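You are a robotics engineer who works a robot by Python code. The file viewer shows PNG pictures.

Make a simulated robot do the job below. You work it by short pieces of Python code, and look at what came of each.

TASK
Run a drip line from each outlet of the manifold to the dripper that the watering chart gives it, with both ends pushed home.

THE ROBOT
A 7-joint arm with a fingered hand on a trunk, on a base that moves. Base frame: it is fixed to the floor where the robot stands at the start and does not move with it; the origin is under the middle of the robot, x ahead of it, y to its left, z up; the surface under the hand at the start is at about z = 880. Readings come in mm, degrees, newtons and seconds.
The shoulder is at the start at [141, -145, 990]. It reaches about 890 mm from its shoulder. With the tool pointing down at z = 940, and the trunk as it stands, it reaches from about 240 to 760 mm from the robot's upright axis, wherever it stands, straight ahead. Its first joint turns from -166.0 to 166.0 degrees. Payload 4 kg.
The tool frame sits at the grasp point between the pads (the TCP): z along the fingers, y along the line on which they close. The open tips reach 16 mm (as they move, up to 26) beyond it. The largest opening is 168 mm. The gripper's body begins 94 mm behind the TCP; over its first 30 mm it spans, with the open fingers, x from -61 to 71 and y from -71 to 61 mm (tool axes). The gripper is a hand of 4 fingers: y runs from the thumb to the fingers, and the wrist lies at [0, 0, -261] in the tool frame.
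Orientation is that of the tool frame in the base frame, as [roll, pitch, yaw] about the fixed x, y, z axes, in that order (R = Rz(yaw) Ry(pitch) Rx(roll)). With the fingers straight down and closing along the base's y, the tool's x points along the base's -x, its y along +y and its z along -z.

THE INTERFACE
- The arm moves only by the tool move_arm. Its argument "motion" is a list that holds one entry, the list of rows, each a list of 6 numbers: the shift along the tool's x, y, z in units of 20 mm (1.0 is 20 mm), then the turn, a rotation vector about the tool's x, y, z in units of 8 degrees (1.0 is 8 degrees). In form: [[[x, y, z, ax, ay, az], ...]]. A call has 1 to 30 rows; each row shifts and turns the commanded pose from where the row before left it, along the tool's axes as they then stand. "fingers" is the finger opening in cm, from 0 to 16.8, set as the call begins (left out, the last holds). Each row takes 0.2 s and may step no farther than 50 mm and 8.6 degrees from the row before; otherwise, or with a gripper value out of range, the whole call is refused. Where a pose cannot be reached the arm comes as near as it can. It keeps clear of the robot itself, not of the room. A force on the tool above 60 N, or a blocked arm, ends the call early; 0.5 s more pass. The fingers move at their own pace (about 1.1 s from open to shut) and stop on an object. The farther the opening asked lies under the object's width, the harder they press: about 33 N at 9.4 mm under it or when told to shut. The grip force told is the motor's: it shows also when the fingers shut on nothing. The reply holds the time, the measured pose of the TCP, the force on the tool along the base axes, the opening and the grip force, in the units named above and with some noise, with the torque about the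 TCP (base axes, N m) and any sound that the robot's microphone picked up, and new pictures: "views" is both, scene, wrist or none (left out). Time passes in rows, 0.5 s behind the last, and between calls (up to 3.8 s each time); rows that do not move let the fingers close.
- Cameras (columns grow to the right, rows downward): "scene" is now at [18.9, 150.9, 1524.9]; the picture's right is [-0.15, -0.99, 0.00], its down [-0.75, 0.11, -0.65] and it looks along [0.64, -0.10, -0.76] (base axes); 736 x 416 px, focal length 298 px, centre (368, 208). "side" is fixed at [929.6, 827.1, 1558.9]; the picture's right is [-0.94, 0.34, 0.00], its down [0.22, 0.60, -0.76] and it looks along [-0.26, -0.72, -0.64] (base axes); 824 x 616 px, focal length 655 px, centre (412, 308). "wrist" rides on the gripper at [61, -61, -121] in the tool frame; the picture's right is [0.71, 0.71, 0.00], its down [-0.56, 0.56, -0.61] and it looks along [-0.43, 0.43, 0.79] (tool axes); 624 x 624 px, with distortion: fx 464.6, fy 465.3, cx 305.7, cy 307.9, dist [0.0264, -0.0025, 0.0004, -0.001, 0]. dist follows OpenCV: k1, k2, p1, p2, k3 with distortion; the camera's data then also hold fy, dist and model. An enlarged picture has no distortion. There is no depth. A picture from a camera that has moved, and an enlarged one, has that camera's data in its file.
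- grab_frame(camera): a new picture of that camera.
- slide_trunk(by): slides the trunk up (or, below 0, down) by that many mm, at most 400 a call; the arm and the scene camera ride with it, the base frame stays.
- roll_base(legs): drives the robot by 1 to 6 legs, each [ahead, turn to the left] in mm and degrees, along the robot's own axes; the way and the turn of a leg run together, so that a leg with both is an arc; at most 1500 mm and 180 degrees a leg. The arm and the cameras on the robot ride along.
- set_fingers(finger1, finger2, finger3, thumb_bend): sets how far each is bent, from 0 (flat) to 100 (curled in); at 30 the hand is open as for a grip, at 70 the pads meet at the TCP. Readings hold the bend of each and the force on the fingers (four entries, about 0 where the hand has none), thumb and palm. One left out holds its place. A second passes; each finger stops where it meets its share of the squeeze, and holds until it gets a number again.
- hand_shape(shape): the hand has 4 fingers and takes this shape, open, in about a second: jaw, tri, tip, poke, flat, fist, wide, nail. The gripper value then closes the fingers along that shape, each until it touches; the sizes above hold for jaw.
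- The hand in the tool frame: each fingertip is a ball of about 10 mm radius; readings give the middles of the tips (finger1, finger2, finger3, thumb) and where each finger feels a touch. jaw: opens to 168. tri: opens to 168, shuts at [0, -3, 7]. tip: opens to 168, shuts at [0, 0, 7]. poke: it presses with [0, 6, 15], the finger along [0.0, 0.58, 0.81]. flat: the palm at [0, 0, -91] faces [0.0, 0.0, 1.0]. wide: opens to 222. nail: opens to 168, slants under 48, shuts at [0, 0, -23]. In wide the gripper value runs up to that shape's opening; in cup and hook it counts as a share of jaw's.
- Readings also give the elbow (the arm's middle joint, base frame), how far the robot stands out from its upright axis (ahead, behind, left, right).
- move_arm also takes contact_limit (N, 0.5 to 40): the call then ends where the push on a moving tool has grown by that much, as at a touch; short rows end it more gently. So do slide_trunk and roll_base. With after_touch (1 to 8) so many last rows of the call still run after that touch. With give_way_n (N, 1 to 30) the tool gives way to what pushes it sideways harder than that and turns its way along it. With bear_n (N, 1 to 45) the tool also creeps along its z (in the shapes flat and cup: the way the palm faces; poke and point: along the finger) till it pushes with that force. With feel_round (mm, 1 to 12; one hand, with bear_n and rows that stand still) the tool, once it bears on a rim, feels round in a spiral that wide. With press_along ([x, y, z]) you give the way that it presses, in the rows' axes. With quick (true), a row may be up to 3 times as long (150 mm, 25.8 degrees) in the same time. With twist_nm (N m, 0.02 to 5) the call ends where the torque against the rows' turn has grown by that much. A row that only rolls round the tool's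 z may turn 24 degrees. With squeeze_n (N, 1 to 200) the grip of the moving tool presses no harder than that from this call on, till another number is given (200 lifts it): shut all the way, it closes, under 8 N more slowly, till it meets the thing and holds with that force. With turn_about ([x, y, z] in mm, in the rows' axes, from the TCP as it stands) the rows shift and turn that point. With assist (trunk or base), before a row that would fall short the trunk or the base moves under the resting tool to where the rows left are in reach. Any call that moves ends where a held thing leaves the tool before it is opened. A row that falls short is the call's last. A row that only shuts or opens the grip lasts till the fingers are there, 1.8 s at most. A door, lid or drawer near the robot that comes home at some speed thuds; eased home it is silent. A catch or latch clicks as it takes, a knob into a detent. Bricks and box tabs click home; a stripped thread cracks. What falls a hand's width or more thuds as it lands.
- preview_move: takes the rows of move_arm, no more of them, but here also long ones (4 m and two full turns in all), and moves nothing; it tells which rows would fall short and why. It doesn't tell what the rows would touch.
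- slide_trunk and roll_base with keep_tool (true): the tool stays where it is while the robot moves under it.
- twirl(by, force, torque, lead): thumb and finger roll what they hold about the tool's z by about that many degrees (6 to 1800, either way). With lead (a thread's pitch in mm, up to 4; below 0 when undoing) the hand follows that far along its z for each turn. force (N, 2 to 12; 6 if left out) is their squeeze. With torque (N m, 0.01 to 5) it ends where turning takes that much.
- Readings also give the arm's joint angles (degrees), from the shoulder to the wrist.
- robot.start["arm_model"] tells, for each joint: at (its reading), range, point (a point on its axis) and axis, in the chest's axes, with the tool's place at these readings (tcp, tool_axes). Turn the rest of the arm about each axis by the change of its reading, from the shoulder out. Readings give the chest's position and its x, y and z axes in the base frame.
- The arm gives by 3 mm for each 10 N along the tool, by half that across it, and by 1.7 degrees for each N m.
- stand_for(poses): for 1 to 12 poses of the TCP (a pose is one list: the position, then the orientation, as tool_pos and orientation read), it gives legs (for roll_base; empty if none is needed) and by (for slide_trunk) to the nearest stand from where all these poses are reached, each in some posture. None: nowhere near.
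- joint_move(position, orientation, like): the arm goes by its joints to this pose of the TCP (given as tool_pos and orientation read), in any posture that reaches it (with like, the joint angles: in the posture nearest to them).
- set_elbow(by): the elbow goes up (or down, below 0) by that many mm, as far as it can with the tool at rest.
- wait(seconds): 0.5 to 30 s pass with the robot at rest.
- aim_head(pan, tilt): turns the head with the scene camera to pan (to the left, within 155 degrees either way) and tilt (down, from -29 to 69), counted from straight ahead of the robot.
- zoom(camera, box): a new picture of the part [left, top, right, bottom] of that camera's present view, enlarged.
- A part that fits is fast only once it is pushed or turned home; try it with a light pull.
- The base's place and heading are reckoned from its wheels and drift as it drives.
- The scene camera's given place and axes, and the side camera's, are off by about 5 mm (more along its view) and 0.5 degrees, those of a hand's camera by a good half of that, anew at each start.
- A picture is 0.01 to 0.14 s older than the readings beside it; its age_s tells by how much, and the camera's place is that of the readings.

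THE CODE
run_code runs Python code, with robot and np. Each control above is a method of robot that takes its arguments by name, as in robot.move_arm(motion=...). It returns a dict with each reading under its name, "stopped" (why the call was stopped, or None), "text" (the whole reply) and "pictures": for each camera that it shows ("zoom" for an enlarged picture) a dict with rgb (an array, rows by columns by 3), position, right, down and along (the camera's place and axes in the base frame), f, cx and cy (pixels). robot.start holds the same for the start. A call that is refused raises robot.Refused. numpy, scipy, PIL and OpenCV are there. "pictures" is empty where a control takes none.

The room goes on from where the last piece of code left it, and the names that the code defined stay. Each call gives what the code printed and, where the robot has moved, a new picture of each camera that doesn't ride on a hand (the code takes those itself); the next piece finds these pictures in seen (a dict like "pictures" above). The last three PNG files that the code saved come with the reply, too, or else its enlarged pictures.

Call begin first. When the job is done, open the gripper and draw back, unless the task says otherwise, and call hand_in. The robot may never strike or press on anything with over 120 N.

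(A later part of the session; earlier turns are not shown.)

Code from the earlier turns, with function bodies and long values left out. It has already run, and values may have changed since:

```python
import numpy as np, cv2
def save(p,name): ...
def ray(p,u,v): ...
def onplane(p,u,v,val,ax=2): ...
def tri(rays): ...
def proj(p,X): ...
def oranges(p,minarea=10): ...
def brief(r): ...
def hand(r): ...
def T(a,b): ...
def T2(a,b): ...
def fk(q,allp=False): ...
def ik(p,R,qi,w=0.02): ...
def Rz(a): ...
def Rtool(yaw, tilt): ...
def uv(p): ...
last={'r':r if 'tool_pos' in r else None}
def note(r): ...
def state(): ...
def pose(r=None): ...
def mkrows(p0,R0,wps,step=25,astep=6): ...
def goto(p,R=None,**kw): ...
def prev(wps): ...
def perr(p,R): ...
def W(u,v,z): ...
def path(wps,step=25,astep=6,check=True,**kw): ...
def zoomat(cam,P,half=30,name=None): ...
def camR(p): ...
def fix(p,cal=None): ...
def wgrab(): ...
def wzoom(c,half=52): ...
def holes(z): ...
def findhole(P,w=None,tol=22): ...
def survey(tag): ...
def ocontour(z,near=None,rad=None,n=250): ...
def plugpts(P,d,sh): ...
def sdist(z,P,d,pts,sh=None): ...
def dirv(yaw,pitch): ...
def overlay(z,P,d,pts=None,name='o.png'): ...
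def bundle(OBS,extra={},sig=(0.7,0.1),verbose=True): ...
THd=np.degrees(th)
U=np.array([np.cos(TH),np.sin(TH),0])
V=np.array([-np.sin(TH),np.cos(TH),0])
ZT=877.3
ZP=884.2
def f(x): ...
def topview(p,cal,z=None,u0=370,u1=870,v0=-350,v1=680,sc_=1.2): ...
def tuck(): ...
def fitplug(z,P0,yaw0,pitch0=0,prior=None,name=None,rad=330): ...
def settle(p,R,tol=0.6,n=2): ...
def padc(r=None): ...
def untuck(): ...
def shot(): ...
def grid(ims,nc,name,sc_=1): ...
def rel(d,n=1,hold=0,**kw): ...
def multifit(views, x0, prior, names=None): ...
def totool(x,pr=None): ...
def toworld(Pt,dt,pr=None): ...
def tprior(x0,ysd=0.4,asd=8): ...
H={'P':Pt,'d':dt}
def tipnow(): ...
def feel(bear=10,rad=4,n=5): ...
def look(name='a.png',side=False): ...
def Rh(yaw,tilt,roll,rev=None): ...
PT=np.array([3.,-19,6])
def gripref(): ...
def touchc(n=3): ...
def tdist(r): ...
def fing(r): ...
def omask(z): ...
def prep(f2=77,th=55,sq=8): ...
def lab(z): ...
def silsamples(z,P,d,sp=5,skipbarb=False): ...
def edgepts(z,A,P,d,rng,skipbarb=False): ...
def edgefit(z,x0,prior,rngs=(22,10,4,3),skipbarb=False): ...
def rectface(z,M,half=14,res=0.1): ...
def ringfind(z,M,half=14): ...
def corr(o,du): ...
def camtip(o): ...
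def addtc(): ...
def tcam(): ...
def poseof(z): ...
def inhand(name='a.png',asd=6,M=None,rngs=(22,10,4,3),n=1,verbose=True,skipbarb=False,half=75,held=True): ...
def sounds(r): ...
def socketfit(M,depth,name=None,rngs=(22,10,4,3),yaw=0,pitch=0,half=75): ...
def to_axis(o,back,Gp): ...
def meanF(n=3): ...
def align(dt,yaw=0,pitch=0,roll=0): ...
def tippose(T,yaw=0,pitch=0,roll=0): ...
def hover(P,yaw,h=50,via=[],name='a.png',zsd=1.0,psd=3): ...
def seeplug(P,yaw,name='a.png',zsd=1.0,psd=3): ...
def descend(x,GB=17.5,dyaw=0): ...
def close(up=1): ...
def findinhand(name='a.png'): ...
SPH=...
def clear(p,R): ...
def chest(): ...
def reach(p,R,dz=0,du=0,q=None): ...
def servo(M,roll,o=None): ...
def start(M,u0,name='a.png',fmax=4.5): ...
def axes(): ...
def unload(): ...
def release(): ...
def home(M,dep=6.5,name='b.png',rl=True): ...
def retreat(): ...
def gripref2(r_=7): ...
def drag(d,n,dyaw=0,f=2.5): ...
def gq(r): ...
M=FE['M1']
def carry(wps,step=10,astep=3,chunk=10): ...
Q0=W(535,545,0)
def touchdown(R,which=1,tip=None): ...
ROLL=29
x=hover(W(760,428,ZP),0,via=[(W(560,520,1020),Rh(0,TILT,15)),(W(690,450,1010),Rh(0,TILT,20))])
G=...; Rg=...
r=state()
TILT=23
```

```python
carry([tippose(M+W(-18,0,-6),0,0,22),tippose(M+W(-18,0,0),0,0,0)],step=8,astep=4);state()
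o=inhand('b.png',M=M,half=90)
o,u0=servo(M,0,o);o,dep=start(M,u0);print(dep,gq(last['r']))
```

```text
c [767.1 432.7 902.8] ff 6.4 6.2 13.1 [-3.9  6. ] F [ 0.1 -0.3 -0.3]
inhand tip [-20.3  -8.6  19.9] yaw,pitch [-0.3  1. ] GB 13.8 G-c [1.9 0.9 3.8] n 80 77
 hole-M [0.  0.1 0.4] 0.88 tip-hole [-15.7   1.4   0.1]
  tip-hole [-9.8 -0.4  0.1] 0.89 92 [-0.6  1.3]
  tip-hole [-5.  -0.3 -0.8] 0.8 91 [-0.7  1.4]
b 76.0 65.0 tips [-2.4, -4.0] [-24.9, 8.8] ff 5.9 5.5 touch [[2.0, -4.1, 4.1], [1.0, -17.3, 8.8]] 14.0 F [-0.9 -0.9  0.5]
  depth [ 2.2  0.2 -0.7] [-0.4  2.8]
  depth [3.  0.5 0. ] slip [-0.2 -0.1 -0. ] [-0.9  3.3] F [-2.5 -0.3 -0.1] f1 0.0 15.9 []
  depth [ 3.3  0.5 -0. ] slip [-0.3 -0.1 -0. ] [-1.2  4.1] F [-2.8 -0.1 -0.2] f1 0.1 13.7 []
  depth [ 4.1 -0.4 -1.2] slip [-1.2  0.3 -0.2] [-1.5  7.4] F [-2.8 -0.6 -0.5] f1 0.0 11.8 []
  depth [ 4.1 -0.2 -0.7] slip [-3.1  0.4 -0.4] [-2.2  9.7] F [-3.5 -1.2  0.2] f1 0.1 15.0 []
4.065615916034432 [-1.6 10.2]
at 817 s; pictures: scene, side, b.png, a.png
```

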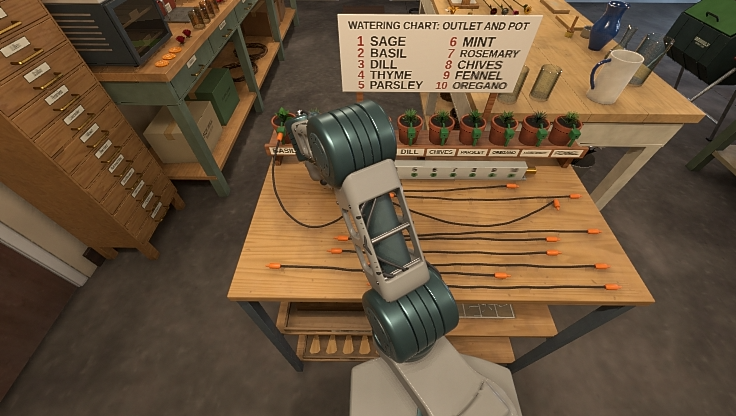

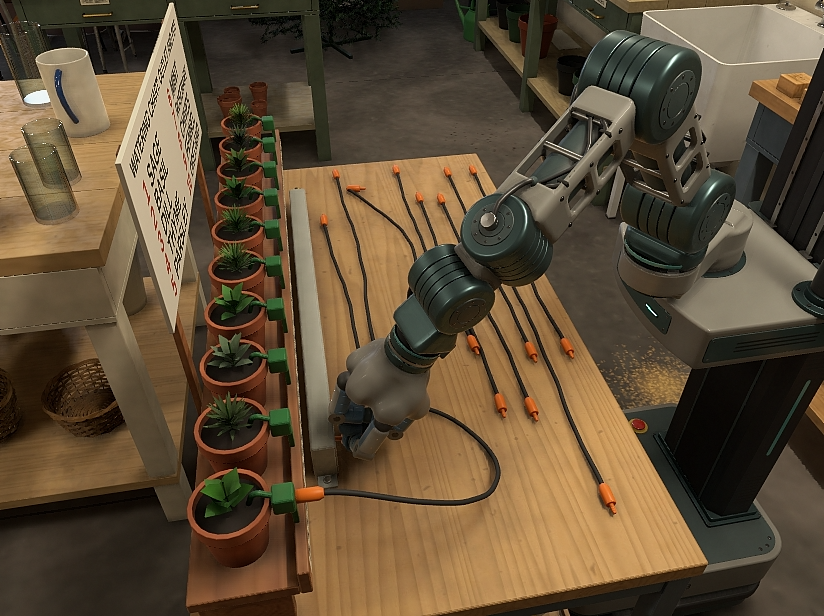

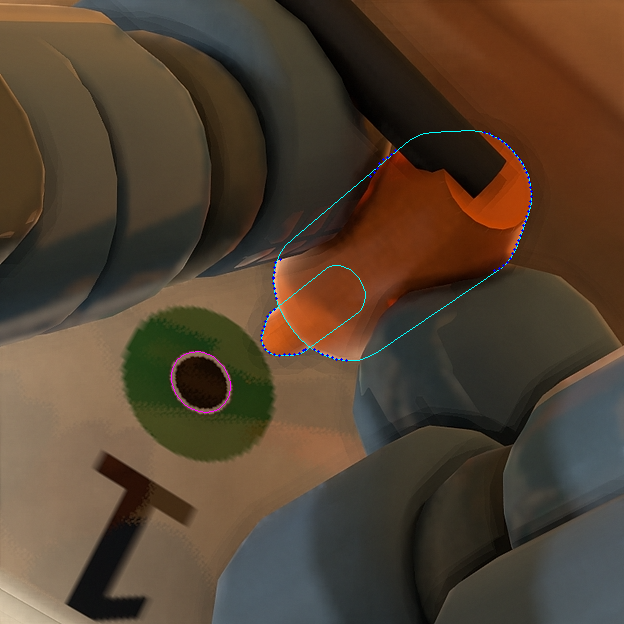

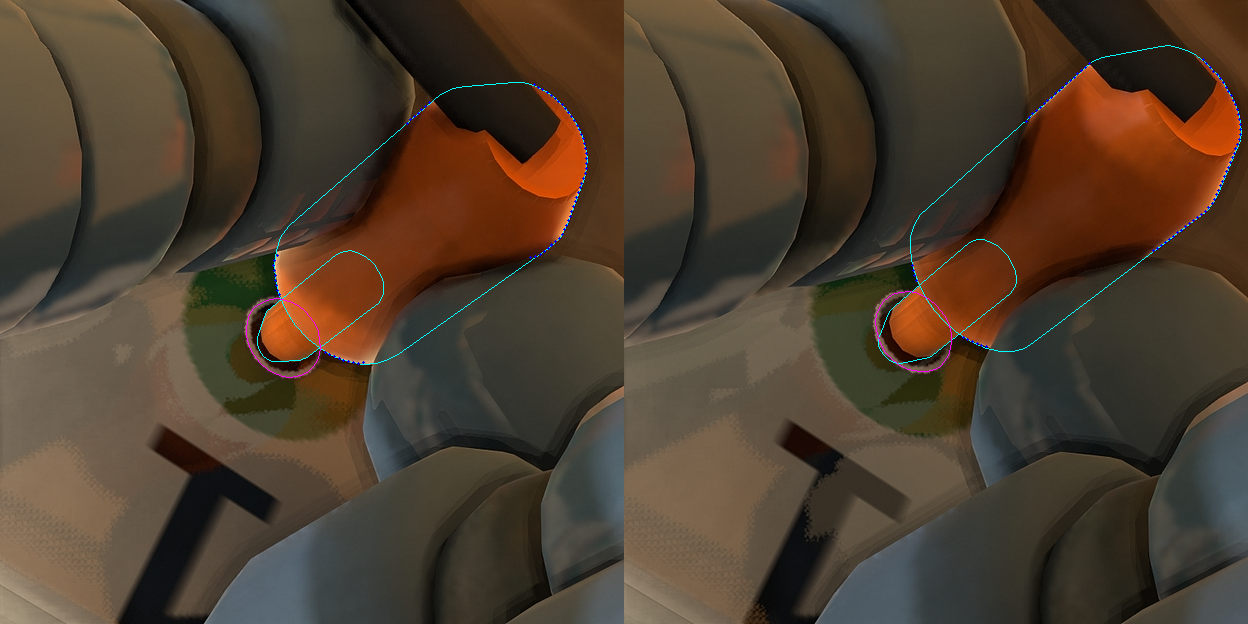

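```python
r=note(robot.set_fingers(thumb_bend=56));fing(r)
e,n=axes();r=rel(2.5*e,1,hold=1);fing(r)
w=wgrab();save(w['rgb'],'b.png')
o=socketfit(M,4,'a.png')
```

```text
b 76.0 58.0 tips [-2.4, -4.0] [-35.7, 7.2] ff 0.2 0.1 touch [None, None] None F [0.2 0.3 0.2]
b 76.0 56.0 tips [-2.4, -4.0] [-38.9, 7.8] ff 0.0 0.0 touch [None, None] None F [ 0.6  0.  -0.5]
socket: face-M [-4.6  1.7 -0.9] yaw,pitch [-1.8  9.3] n 72 62
at 819 s; pictures: scene, side, b.png, a.png
```

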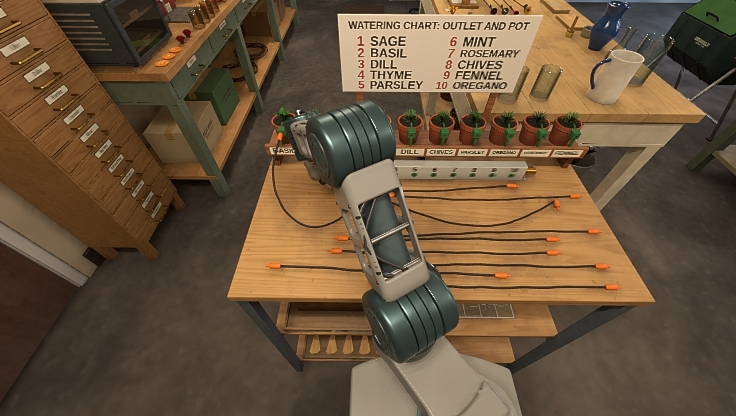

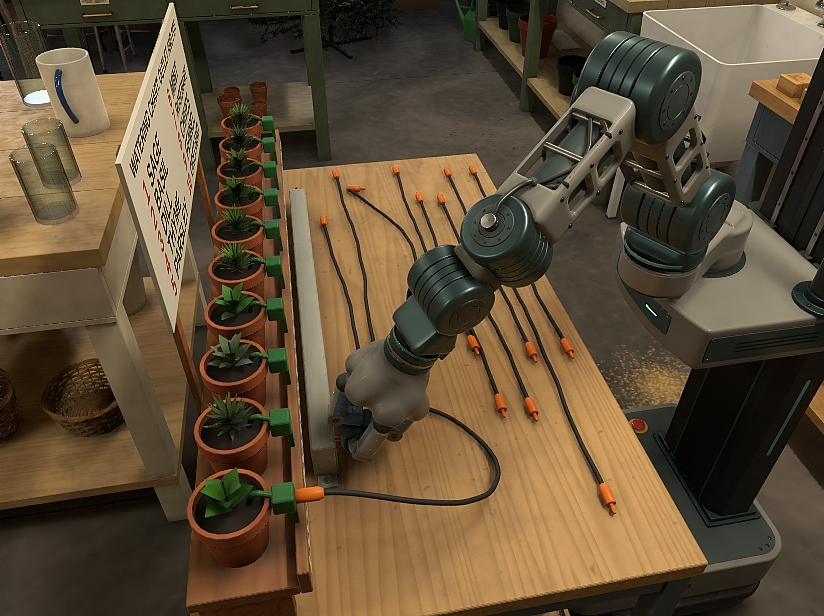

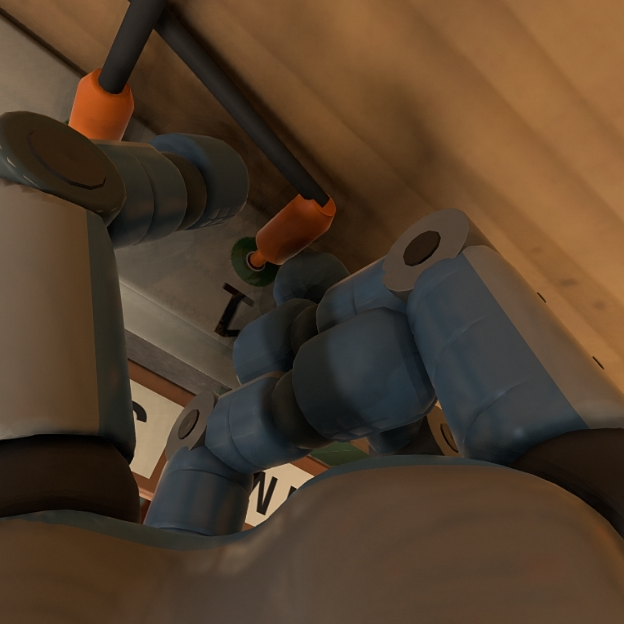

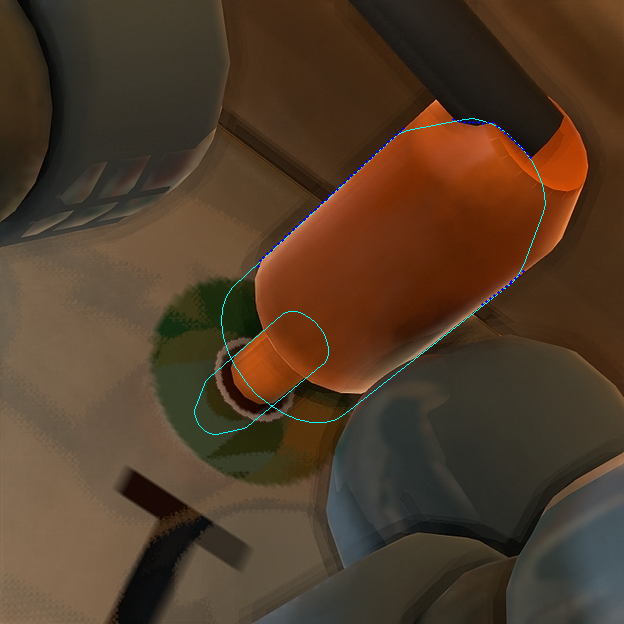

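```python
def socketfit(M,depth,name=None,rngs=(14,6,3),yaw=0,pitch=3,half=80,coarse=True):
    w=fix(wgrab());d0=dirv(yaw,pitch);x0=np.r_[M+(depth-12)*d0,yaw,pitch];z=wzoom(proj(w,M-16*U),half);zw=fix(z)
    def prior(x):
        d=dirv(x[3],x[4]);t=((M-x[:3])@U)/(d@U);e=x[:3]+t*d-M
        return [x[3]/8,x[4]/10,(e@V)/1.0,e[2]/1.0,(12-t-depth)/4]
    if coarse:
        x0,q_,n_=fitplug(z,x0[:3],x0[3],x0[4],prior=prior,rad=300)
    x,sdv,pts,nq=edgefit(zw,x0,prior,rngs,True)
    im=overlay(zw,x[:3],dirv(*x[3:]),pts,name);print('socket: face-M',uv(x[:3]-M),'yaw,pitch',x[3:],'n',len(pts),nq)
    return dict(x=x,z=zw,im=im,nq=nq)
o=socketfit(M,3,'a.png',pitch=10)
```

```text
socket: face-M [-8.9  1.9 -1.9] yaw,pitch [-2.2 10.3] n 120 118
at 819 s; pictures: a.png
```

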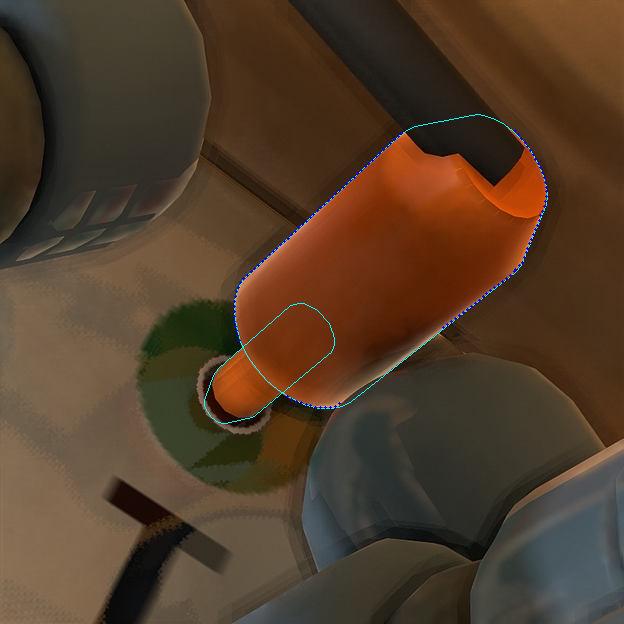

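```python
prep(77,56,12)
d=to_axis(o,16,np.array([0,-16.5,3.]));print(uv(d))
e,n=axes();dl=e*(d@e)
r=rel(d-dl+2*e,3,hold=1);r=rel(dl-2*e,1,hold=1);fing(r)
o=socketfit(M,3,'a.png',pitch=10);print(uv(to_axis(o,16,np.array([0,-16.5,3.]))))
r=note(robot.set_fingers(thumb_bend=67))
for i in range(3): r=state();fing(r)
print(gq(r))
o=socketfit(M,3,'b.png',pitch=8)
```

```text
[ -6.3   3.5 -11.1]
b 77.0 56.0 tips [-3.5, -3.7] [-38.9, 7.8] ff 0.2 0.1 touch [None, None] None F [-0.  -0.3  0.3]
socket: face-M [-9.4 -0.  -4.2] yaw,pitch [-1.8 19.3] n 113 108
[-0.3 -0.1 -4.1]
b 77.0 64.0 tips [-3.5, -3.7] [-28.7, 10.7] ff 0.0 5.9 touch [None, [4.1, -29.6, 21.6]] None F [-0.5 -1.8  5.4]
b 77.0 64.0 tips [-3.5, -3.7] [-28.7, 10.7] ff 0.1 5.7 touch [None, [4.6, -30.3, 21.9]] None F [-0.9 -2.8  5.4]
b 77.0 64.0 tips [-3.5, -3.7] [-28.7, 10.7] ff 0.0 5.7 touch [None, [4.9, -30.2, 20.8]] None F [-0.1 -2.2  4.5]
None
socket: face-M [-9.1  0.9 -6.3] yaw,pitch [-4.7 31.4] n 99 92
at 826 s; pictures: scene, side, a.png, b.png
```

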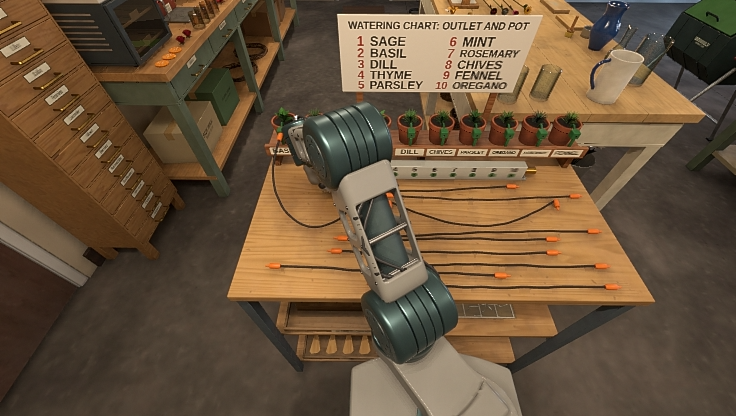

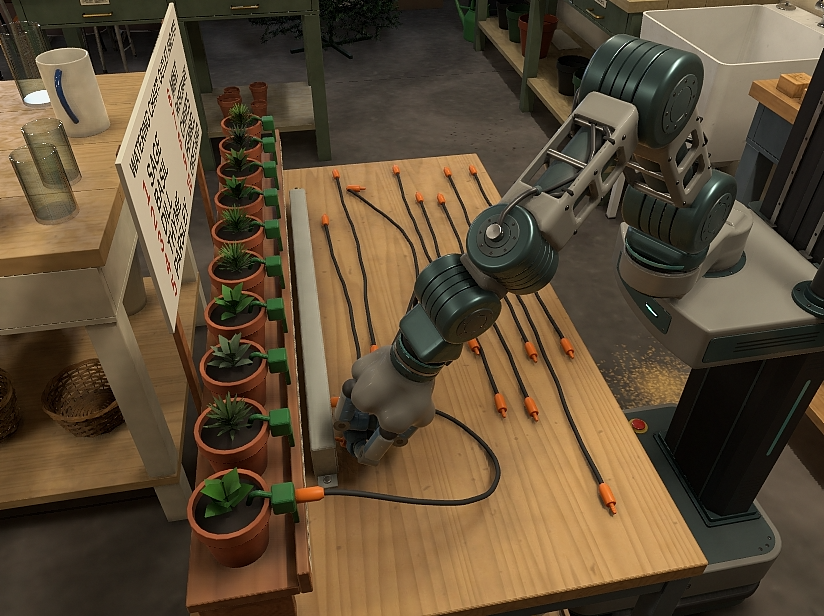

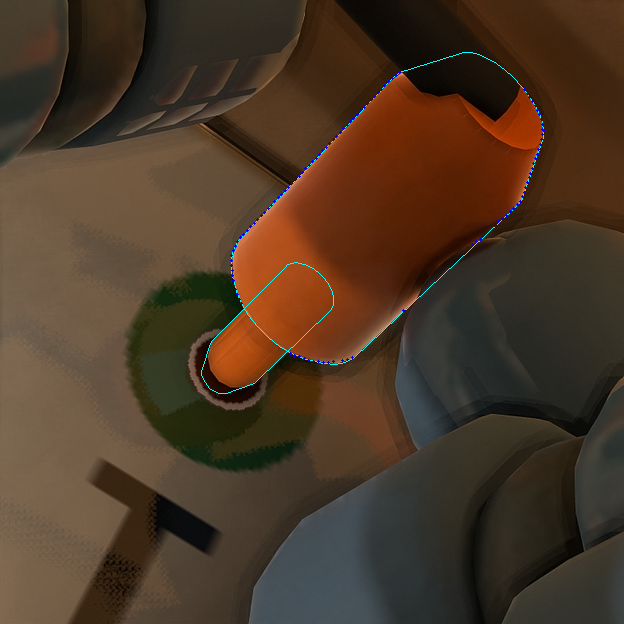

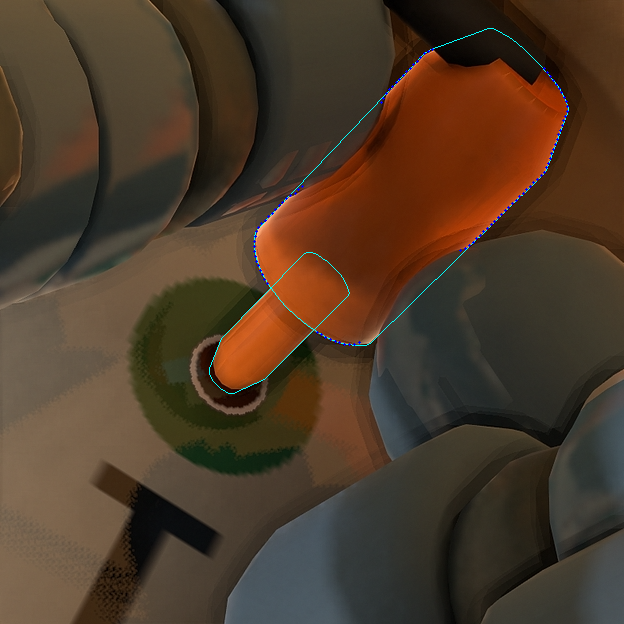

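```python
def socketfit2(M,x0,name=None,half=85,dep=2):
    w=fix(wgrab());z=wzoom(proj(w,x0[:3]-8*dirv(*x0[3:])),half);zw=fix(z)
    def prior(x):
        d=dirv(x[3],x[4]);t=((M-x[:3])@U)/(d@U);e=x[:3]+t*d-M
        return [(x[3]-x0[3])/8,(x[4]-x0[4])/10,(e@V)/1.2,e[2]/1.5,(12-t-dep)/3]
    x,q_,n_=fitplug(z,x0[:3],x0[3],x0[4],prior=prior,rad=300)
    x,sdv,pts,nq=edgefit(zw,x,prior,(14,6,3),True)
    im=overlay(zw,x[:3],dirv(*x[3:]),pts,name);print('tip-M',uv(x[:3]+12*dirv(*x[3:])-M),'yaw,pitch',x[3:],'n',len(pts),nq)
    return dict(x=x,z=zw,im=im,nq=nq)
note(robot.set_fingers(thumb_bend=58));state()
o=socketfit2(M,o['x'],None);x=o['x'];G=x[:3]-14*dirv(*x[3:]);p,R=poseof(o['z']);print('G',uv(G),'in tool',R.T@(G-p))
R2=Rh(0,28,16);Gp=np.array([0,-17.5,5.]);p2=G-R2@Gp
print([round(float(uv(p2+R2@np.array(c))[2]-r_-ZT),1) for c,r_ in SPH+[((0,-3.5,-3.7),11),((0,-28,9),12.5)]],clear(p2,R2))
goto(p2,R2,astep=3);r=state();fing(r)
o=socketfit2(M,o['x'],'a.png');x=o['x'];G=x[:3]-14*dirv(*x[3:]);p,R=poseof(o['z']);print('G',uv(G),'in tool',R.T@(G-p))
```

```text
tip-M [-1.1 -0.3 -5.4] yaw,pitch [-6.  21.4] n 120 116
G [758.8 433.6 887.5] in tool [  5.7 -13.4  13.7]
[46.0, 122.2, 159.7, 86.6, 18.2, 49.5, 47.1, 13.4, 25.1, 3.1, -3.2] (3.0, (-32, 0, -40), 'manifold')
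b 77.0 55.0 tips [-3.5, -3.7] [-43.9, 8.4] ff 0.1 4.2 touch [None, [6.0, -47.2, 19.2]] None F [ 1.4 -0.7  3.7]
tip-M [-2.8 -2.5 -3.9] yaw,pitch [-11.   26.2] n 87 61
G [758.3 433.3 886.9] in tool [  1.4 -20.9   6.1]
at 830 s; pictures: scene, side, a.png
```

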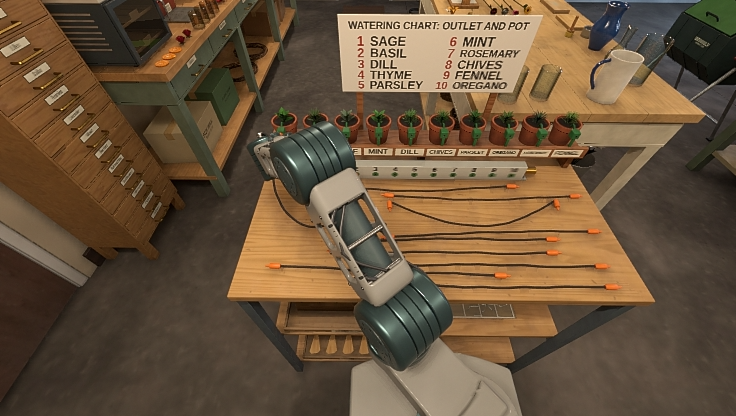

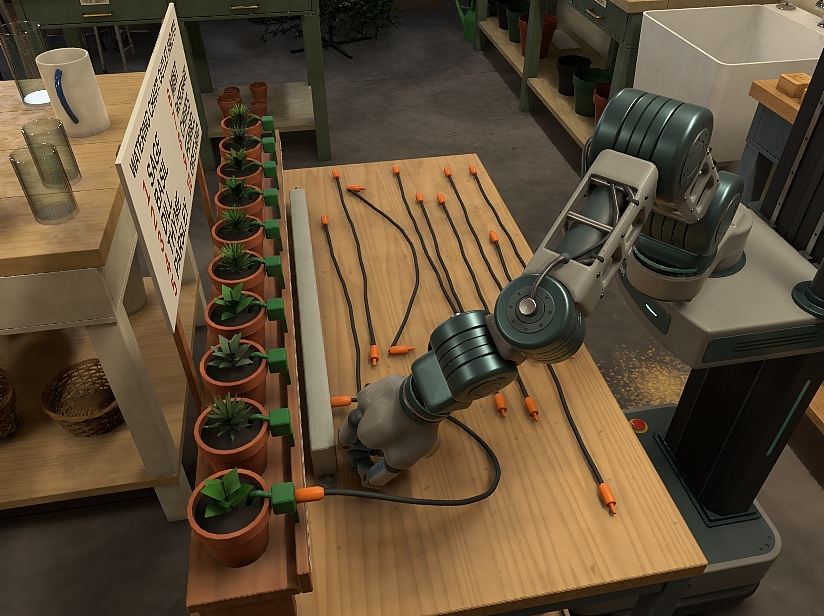

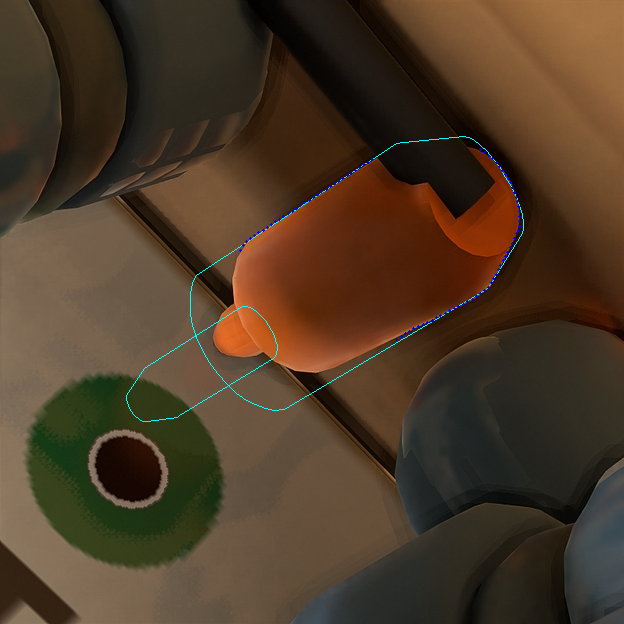

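```python
rel(W(-8,0,40),4);rel(W(-30,0,40),3)
path([(W(640,300,1100),Rtool(THd,TILT)),(W(620,100,1120),Rtool(THd,TILT))]);state()
a=zoomat('side',W(680,450,900),130,'a.png');b=zoomat('scene',W(680,450,900),70,'b.png')
```

```text
at 837 s; pictures: scene, side, a.png, b.png
```

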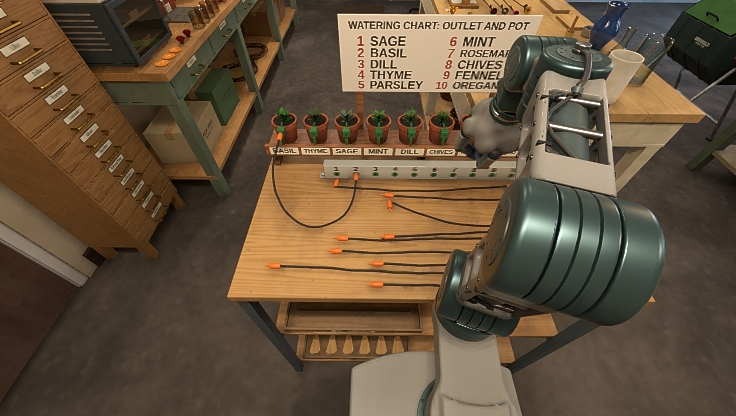

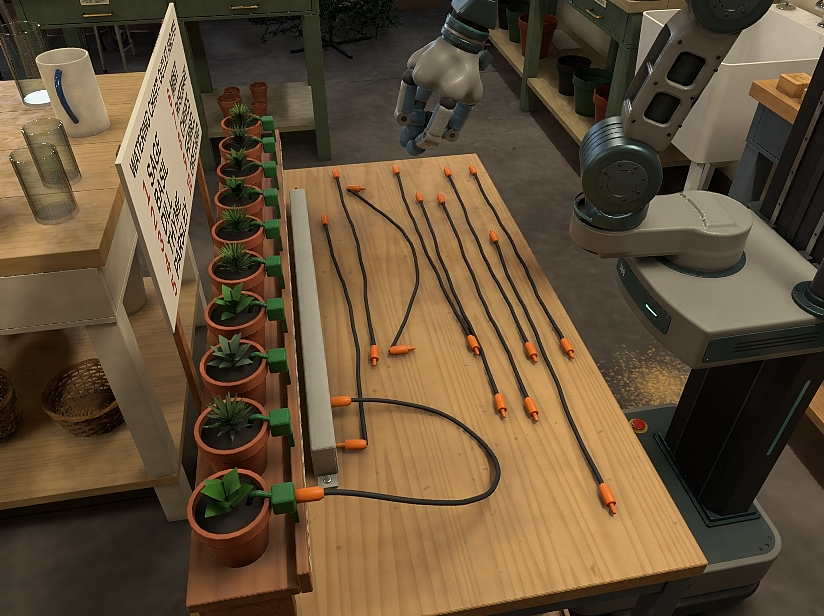

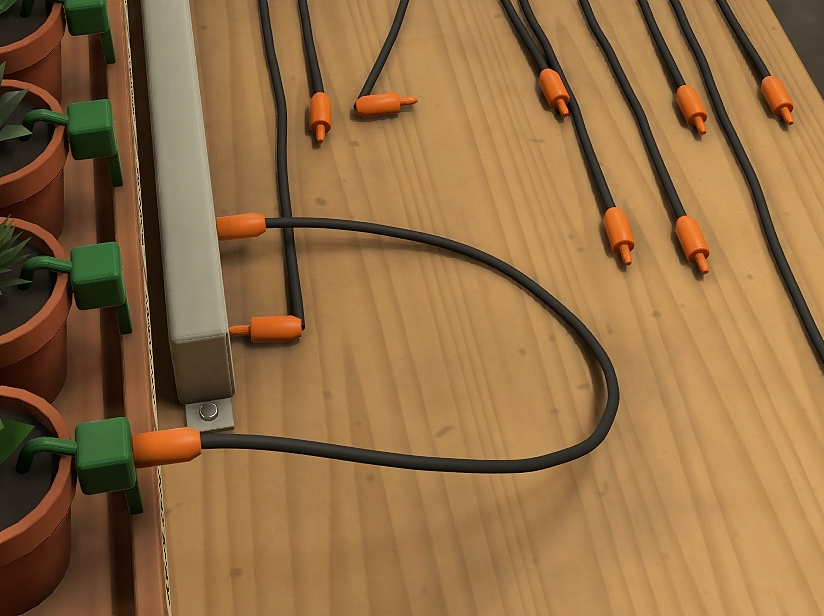

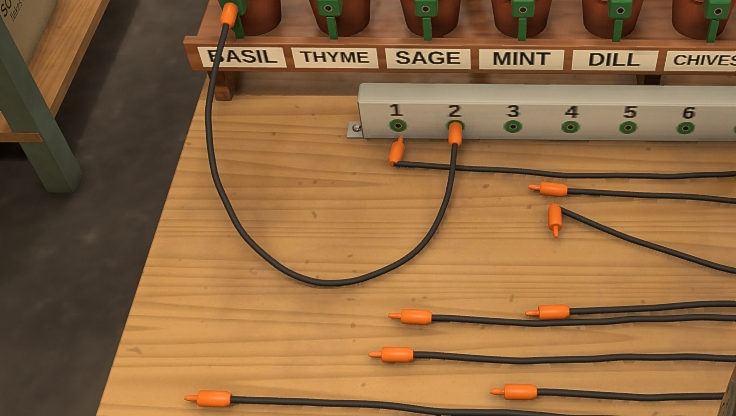

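```python
prep(78,56,8);ROLL=27;TILT=26
x=hover(W(757,430,ZP),-8,via=[(W(640,300,1100),Rtool(THd,TILT)),(W(690,430,1010),Rh(0,TILT,20))])
Rg=Rh(x[3]+4,TILT,ROLL);G=x[:3]-15*dirv(x[3],x[4]);print(clear(G-Rg@gripref()+[0,0,3],Rg))
for v_ in (440,):
    R2=Rh(88,26,45);p2=W(783,v_,944)-R2@np.array([0,-14,4.]);print(reach(p2,R2),clear(p2,R2))
```

```text
Traceback (most recent call last):
  File "code102", line 3, in <module>
    x=hover(W(757,430,ZP),-8,via=[(W(640,300,1100),Rtool(THd,TILT)),(W(690,430,1010),Rh(0,TILT,20))])
  File "code63", line 13, in hover
    path(via+[(P-8*dirv(yaw,0)+[0,0,h]-R@PT,R)]);state()
    ~~~~^^^^^^^^^^^^^^^^^^^^^^^^^^^^^^^^^^^^^^^^
  File "code15", line 7, in path
    if 'would fall short' in t: raise RuntimeError(t)
                                ^^^^^^^^^^^^^^^^^^^^^
RuntimeError: would fall short: row 21 (row 21: the arm can't take that pose from this posture; short by 13.0 mm and 2.0 degrees; no clear posture reaches the last pose from here; it does with the base 100.0 mm ahead and 0.0 to the left; it does with the tool turned by [14.0, 5.0, 0.0] degrees about the base axes; with assist the robot looks for a place from which the rows are in reach)
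fingertips at the last pose, as now bent (base frame): [[829.0, 326.0, 961.0], [818.0, 315.0, 938.0], [788.0, 353.0, 967.0], [804.0, 282.0, 943.0]]
at 839 s; pictures: scene, side
```

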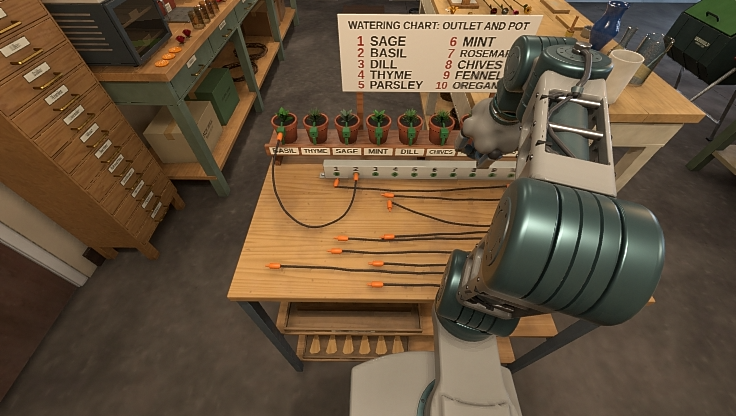

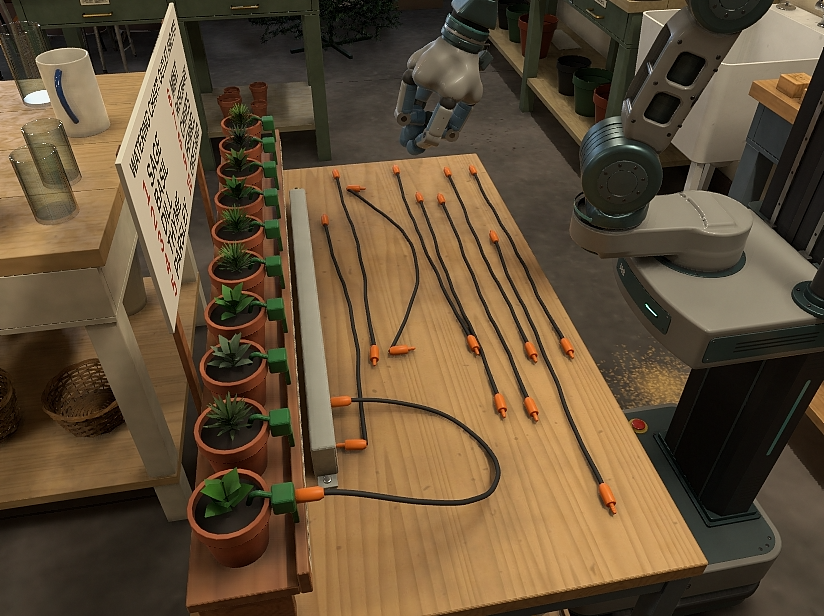

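```python
R_=Rh(6,TILT,ROLL);P_=W(757,430,ZP)
path([(W(640,300,1100),Rtool(THd,TILT)),(W(690,430,1010),Rh(5,TILT,20)),(P_-8*U+[0,0,50]-R_@PT,R_)]);state()
x=seeplug(P_,-8)
for dy in (4,8,12,16):
    Rg=Rh(x[3]+dy,TILT,ROLL);G=x[:3]-15*dirv(x[3],x[4]);p_=G-Rg@gripref()+[0,0,3];print(dy,clear(p_,Rg),prev([(p_,Rg)])[:60])
R2=Rh(88,26,45);p2=W(783,440,944)-R2@np.array([0,-14,4.]);print(reach(p2,R2),clear(p2,R2))
```

```text
plug [773.  430.1 884. ] [-7.5  0.4] q 0.75 143 143 j [-44.1, -0.5, 46.9, 75.3, 52.9, 41.7, -87.3]
4 (-3.9, (-32, 0, -40), 'manifold') every row is in reach
fingertips at the last pose, as now be
8 (-1.3, (-32, 0, -40), 'manifold') every row is in reach
fingertips at the last pose, as now be
12 (1.3, (-32, 0, -40), 'manifold') every row is in reach
fingertips at the last pose, as now be
16 (3.4, (0, 46, -38), 'table') every row is in reach
fingertips at the last pose, as now be
(array([ -10.8,  -24.5,   22.2,  125.3,   11. ,  -16.9, -133.4]), np.float64(0.018221367984120898)) (25.5, (-14, 0, -24), 'manifold')
at 845 s; pictures: scene, side, a.png
```

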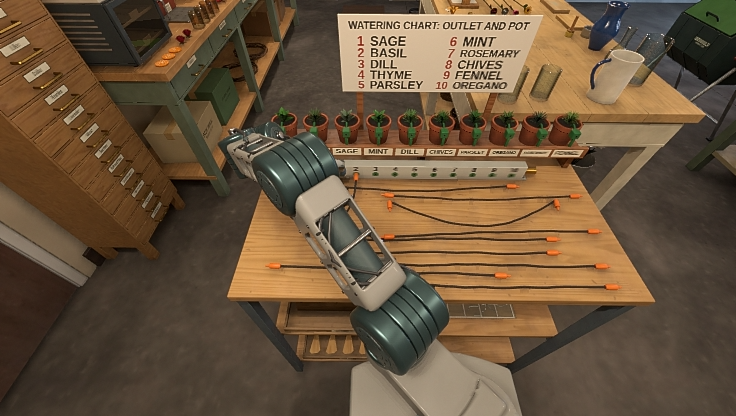

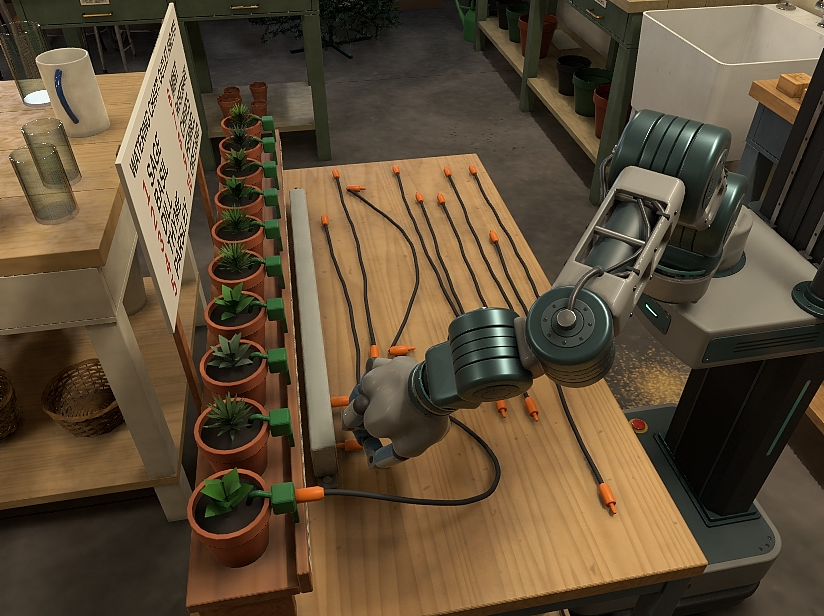

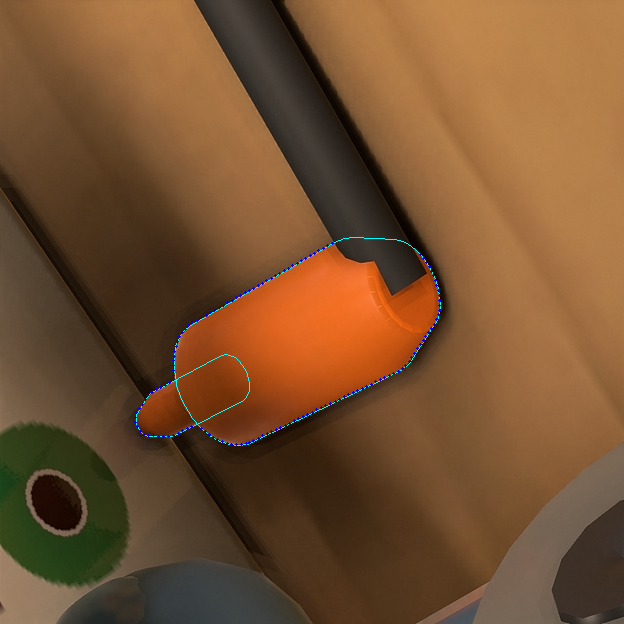

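```python
def close(up=0,lift=25,th=66):
    if up: rel([0,0,up],1)
    r=note(robot.set_fingers(thumb_bend=th))
    for i in range(5):
        if r['finger forces'][4]>2.8 and r['finger forces'][1]>2.2: break
        r=state()
    fing(r)
    for i in range(2): r=rel([0,0,3],2)
    r=state();fing(r);print('gq',gq(r))
    if not tdist(r) or r['finger forces'][4]<3: raise RuntimeError('no grip')
    if lift: r=rel([0,0,lift],max(1,lift//5))
    return r
e=descend(x,GB=15,dyaw=16);r=close(lift=0);rel(W(-15,0,15),4);TILT=23
o=findinhand()
def gpoint():
    d=H['d'];t=-H['P'][0]/d[0];return H['P']+t*d,-t
def gpose(G,yaw,pitch,roll):
    g,GB=gpoint();return tippose(G+(GB+12)*dirv(yaw,pitch),yaw,pitch,roll)
print(gpoint())
wps=[gpose(W(745,440,930),45,0,30),gpose(W(765,445,960),80,0,42),gpose(W(784,445,955),90,0,45)]
print([clear(*w_) for w_ in wps]);carry(wps);state();o=inhand('b.png');print(gpoint())
p,R=pose();print('f2',uv(p+R@np.array(last['r']['fingertips'][1])),'th',uv(p+R@np.array(last['r']['fingertips'][3])),'G',uv(p+R@gpoint()[0]))
```

```text
STOP stopped in row 13: the force on the tool changed by as much as was asked; the commanded po
err [-1.1  1.8  5.9] [0.0, 0.9, 0.0, 0.1, 0.0, 0.0]
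b 77.0 56.0 tips [-4.6, -5.3] [-38.6, 6.6] ff 0.9 0.0 touch [[2.8, 2.8, -6.1], None] None F [-0.4  0.   0.3]
b 77.0 64.0 tips [-4.0, -5.0] [-27.5, 10.1] ff 4.1 7.9 touch [[1.0, -8.2, -1.6], [2.5, -24.7, 15.2]] 23.6 F [ 0.5 -1.4  4.3]
b 77.0 64.0 tips [-2.4, -4.3] [-25.7, 8.8] ff 7.2 6.5 touch [[-0.1, -8.2, 2.1], [0.3, -19.1, 8.2]] 12.5 F [-1.6  0.3 -0.7]
gq [-5.8  6.4]
inhand tip [-22.4  -9.4  20.9] yaw,pitch [2.1 1.5] GB 15.3 G-c [2.2 1.3 4.4] n 89 85
(array([  0. , -11.6,  10.6]), np.float64(12.788206190825909))
[(48.3, (0, 46, -38), 'table'), (55.6, (-14, 0, -24), 'manifold'), (30.0, (38, 0, -39), 'manifold')]
  c [766.6 451.9 920.2] ff 6.9 6.5 13.3 [-3.8  5.2] F [-0.2  0.8 -1. ]
  c [765.3 463.3 941.6] ff 6.8 6.3 13.3 [-3.3  5.3] F [-0.2 -0.6 -1.2]
  c [774.8 469.3 957.1] ff 6.9 6.2 13.3 [-3.4  5.5] F [-0.9 -0.2  0.3]
  c [783.4 470.3 954.3] ff 6.8 6.4 12.8 [-4.3  4.5] F [0.9 0.2 0.5]
inhand tip [-22.8  -9.3  20.7] yaw,pitch [90.3  1.2] GB 14.7 G-c [2.2 1.  4.9] n 87 86
(array([  0. , -11.3,  10.9]), np.float64(12.922679338962014))
f2 [767.4 440.8 957.1] th [791.7 443.5 965.6] G [782.8 445.8 954.2]
at 864 s; pictures: scene, side, a.png, b.png
```

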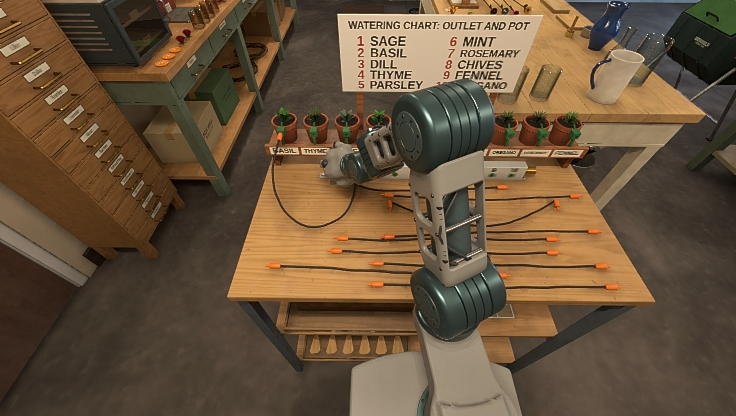

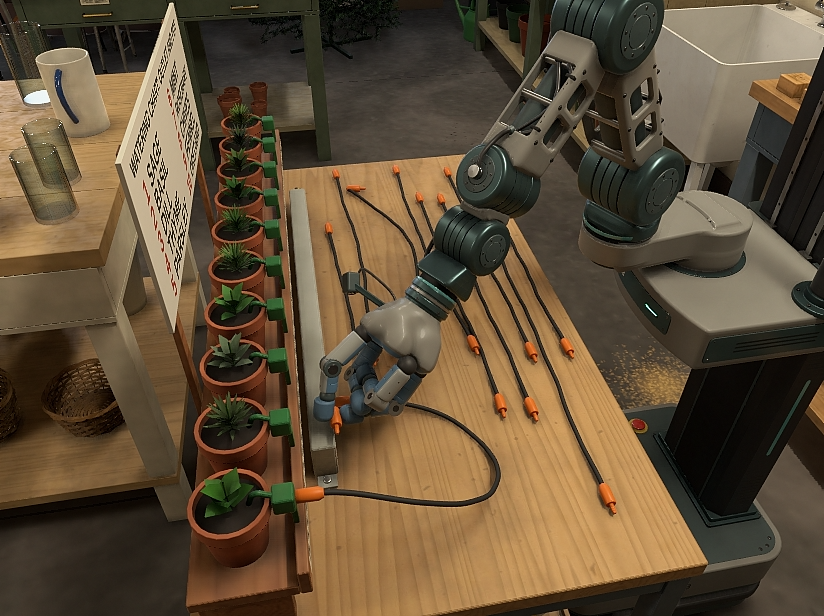

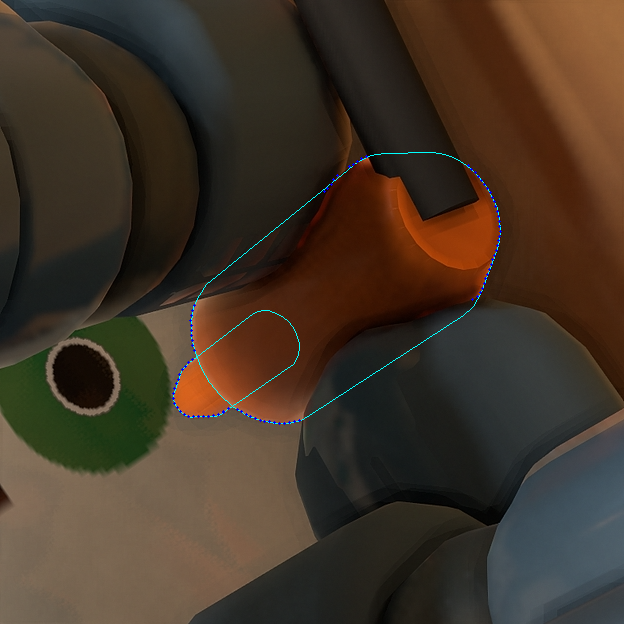

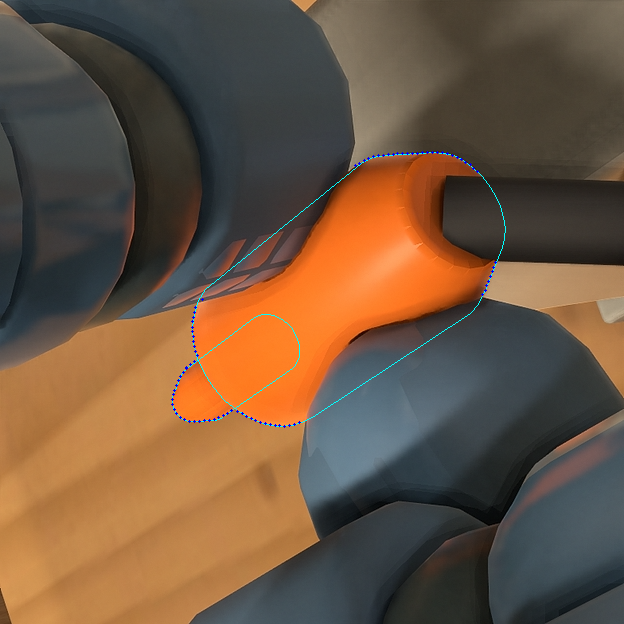

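```python
def where():
    p,R=pose();r=last['r'];print('  f2',uv(p+R@np.array(r['fingertips'][1])),'th',uv(p+R@np.array(r['fingertips'][3])),'G',uv(p+R@gpoint()[0]),gpoint()[0])
r=rel(W(0.7,0,-14),14,contact_limit=2.0);r=state();fing(r);where()
r=note(robot.set_fingers(thumb_bend=64));fing(r)
for i in range(6):
    r=rel(W(0.35,0,-1.3),1,hold=2);fing(r);print('   gq',gq(r))
    if r['contact_force'][2]>9: break
o=inhand('a.png');where()
```

```text
STOP stopped in row 14: the force on the tool changed by as much as was asked; the commanded po
b 77.0 65.0 tips [-2.5, -4.9] [-24.9, 9.6] ff 7.0 7.0 touch [[0.3, -7.1, 1.8], [-0.8, -17.8, 8.1]] 12.5 F [ 0.2 -0.4  1.2]
  f2 [767.6 438.9 946.1] th [793.2 442.4 952.7] G [784.3 444.8 942.6] [  0.  -11.3  10.9]
b 77.0 64.0 tips [-3.6, -5.0] [-28.4, 10.3] ff 0.8 1.5 touch [[0.7, -4.9, -7.2], [-0.6, -19.6, 7.0]] 20.5 F [ 1.  -0.1  1.2]
b 77.0 64.0 tips [-3.6, -5.0] [-28.4, 10.3] ff 1.3 1.7 touch [[1.3, -7.5, -5.0], [0.0, -19.7, 8.2]] 18.0 F [0.1 0.2 1.8]
   gq [-3.9  0. ]
b 77.0 64.0 tips [-3.6, -5.0] [-28.4, 10.3] ff 1.3 2.0 touch [[1.0, -6.7, -5.4], [0.0, -20.8, 7.9]] 19.4 F [0.2 0.  2.2]
   gq [-3.1 -0.4]
b 78.0 64.0 tips [-3.6, -5.0] [-28.5, 10.5] ff 2.0 2.4 touch [[0.6, -7.1, -5.0], [-0.4, -20.9, 8.3]] 19.2 F [-0.7 -1.3  3.1]
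   gq [-3.5  0. ]
b 78.0 63.0 tips [-3.6, -5.0] [-28.5, 10.5] ff 1.8 2.7 touch [[0.8, -6.7, -5.2], [-0.3, -22.3, 7.6]] 20.2 F [ 0.4 -0.4  3.5]
   gq [-3.1 -0.2]
b 78.0 63.0 tips [-3.6, -5.0] [-28.5, 10.5] ff 2.6 2.9 touch [[-0.3, -9.0, -3.6], [0.5, -21.7, 6.7]] 16.4 F [-1.1 -0.7  3.2]
   gq [-5.4  1.4]
b 77.0 63.0 tips [-3.6, -5.0] [-28.5, 10.5] ff 2.3 2.6 touch [[-0.4, -9.6, -5.5], [-1.2, -23.3, 5.5]] 17.6 F [0.1 0.5 1.7]
   gq [-6.  -0.5]
inhand tip [-25.5 -14.1  15. ] yaw,pitch [92.1  0.7] GB 16.9 G-c [ 1.4 -1.   3.7] n 94 91
  f2 [771.2 438.5 938.9] th [799.3 442.1 946.6] G [787.  441.2 942.6] [  0.  -17.1   4.4]
at 874 s; pictures: scene, side, a.png
```

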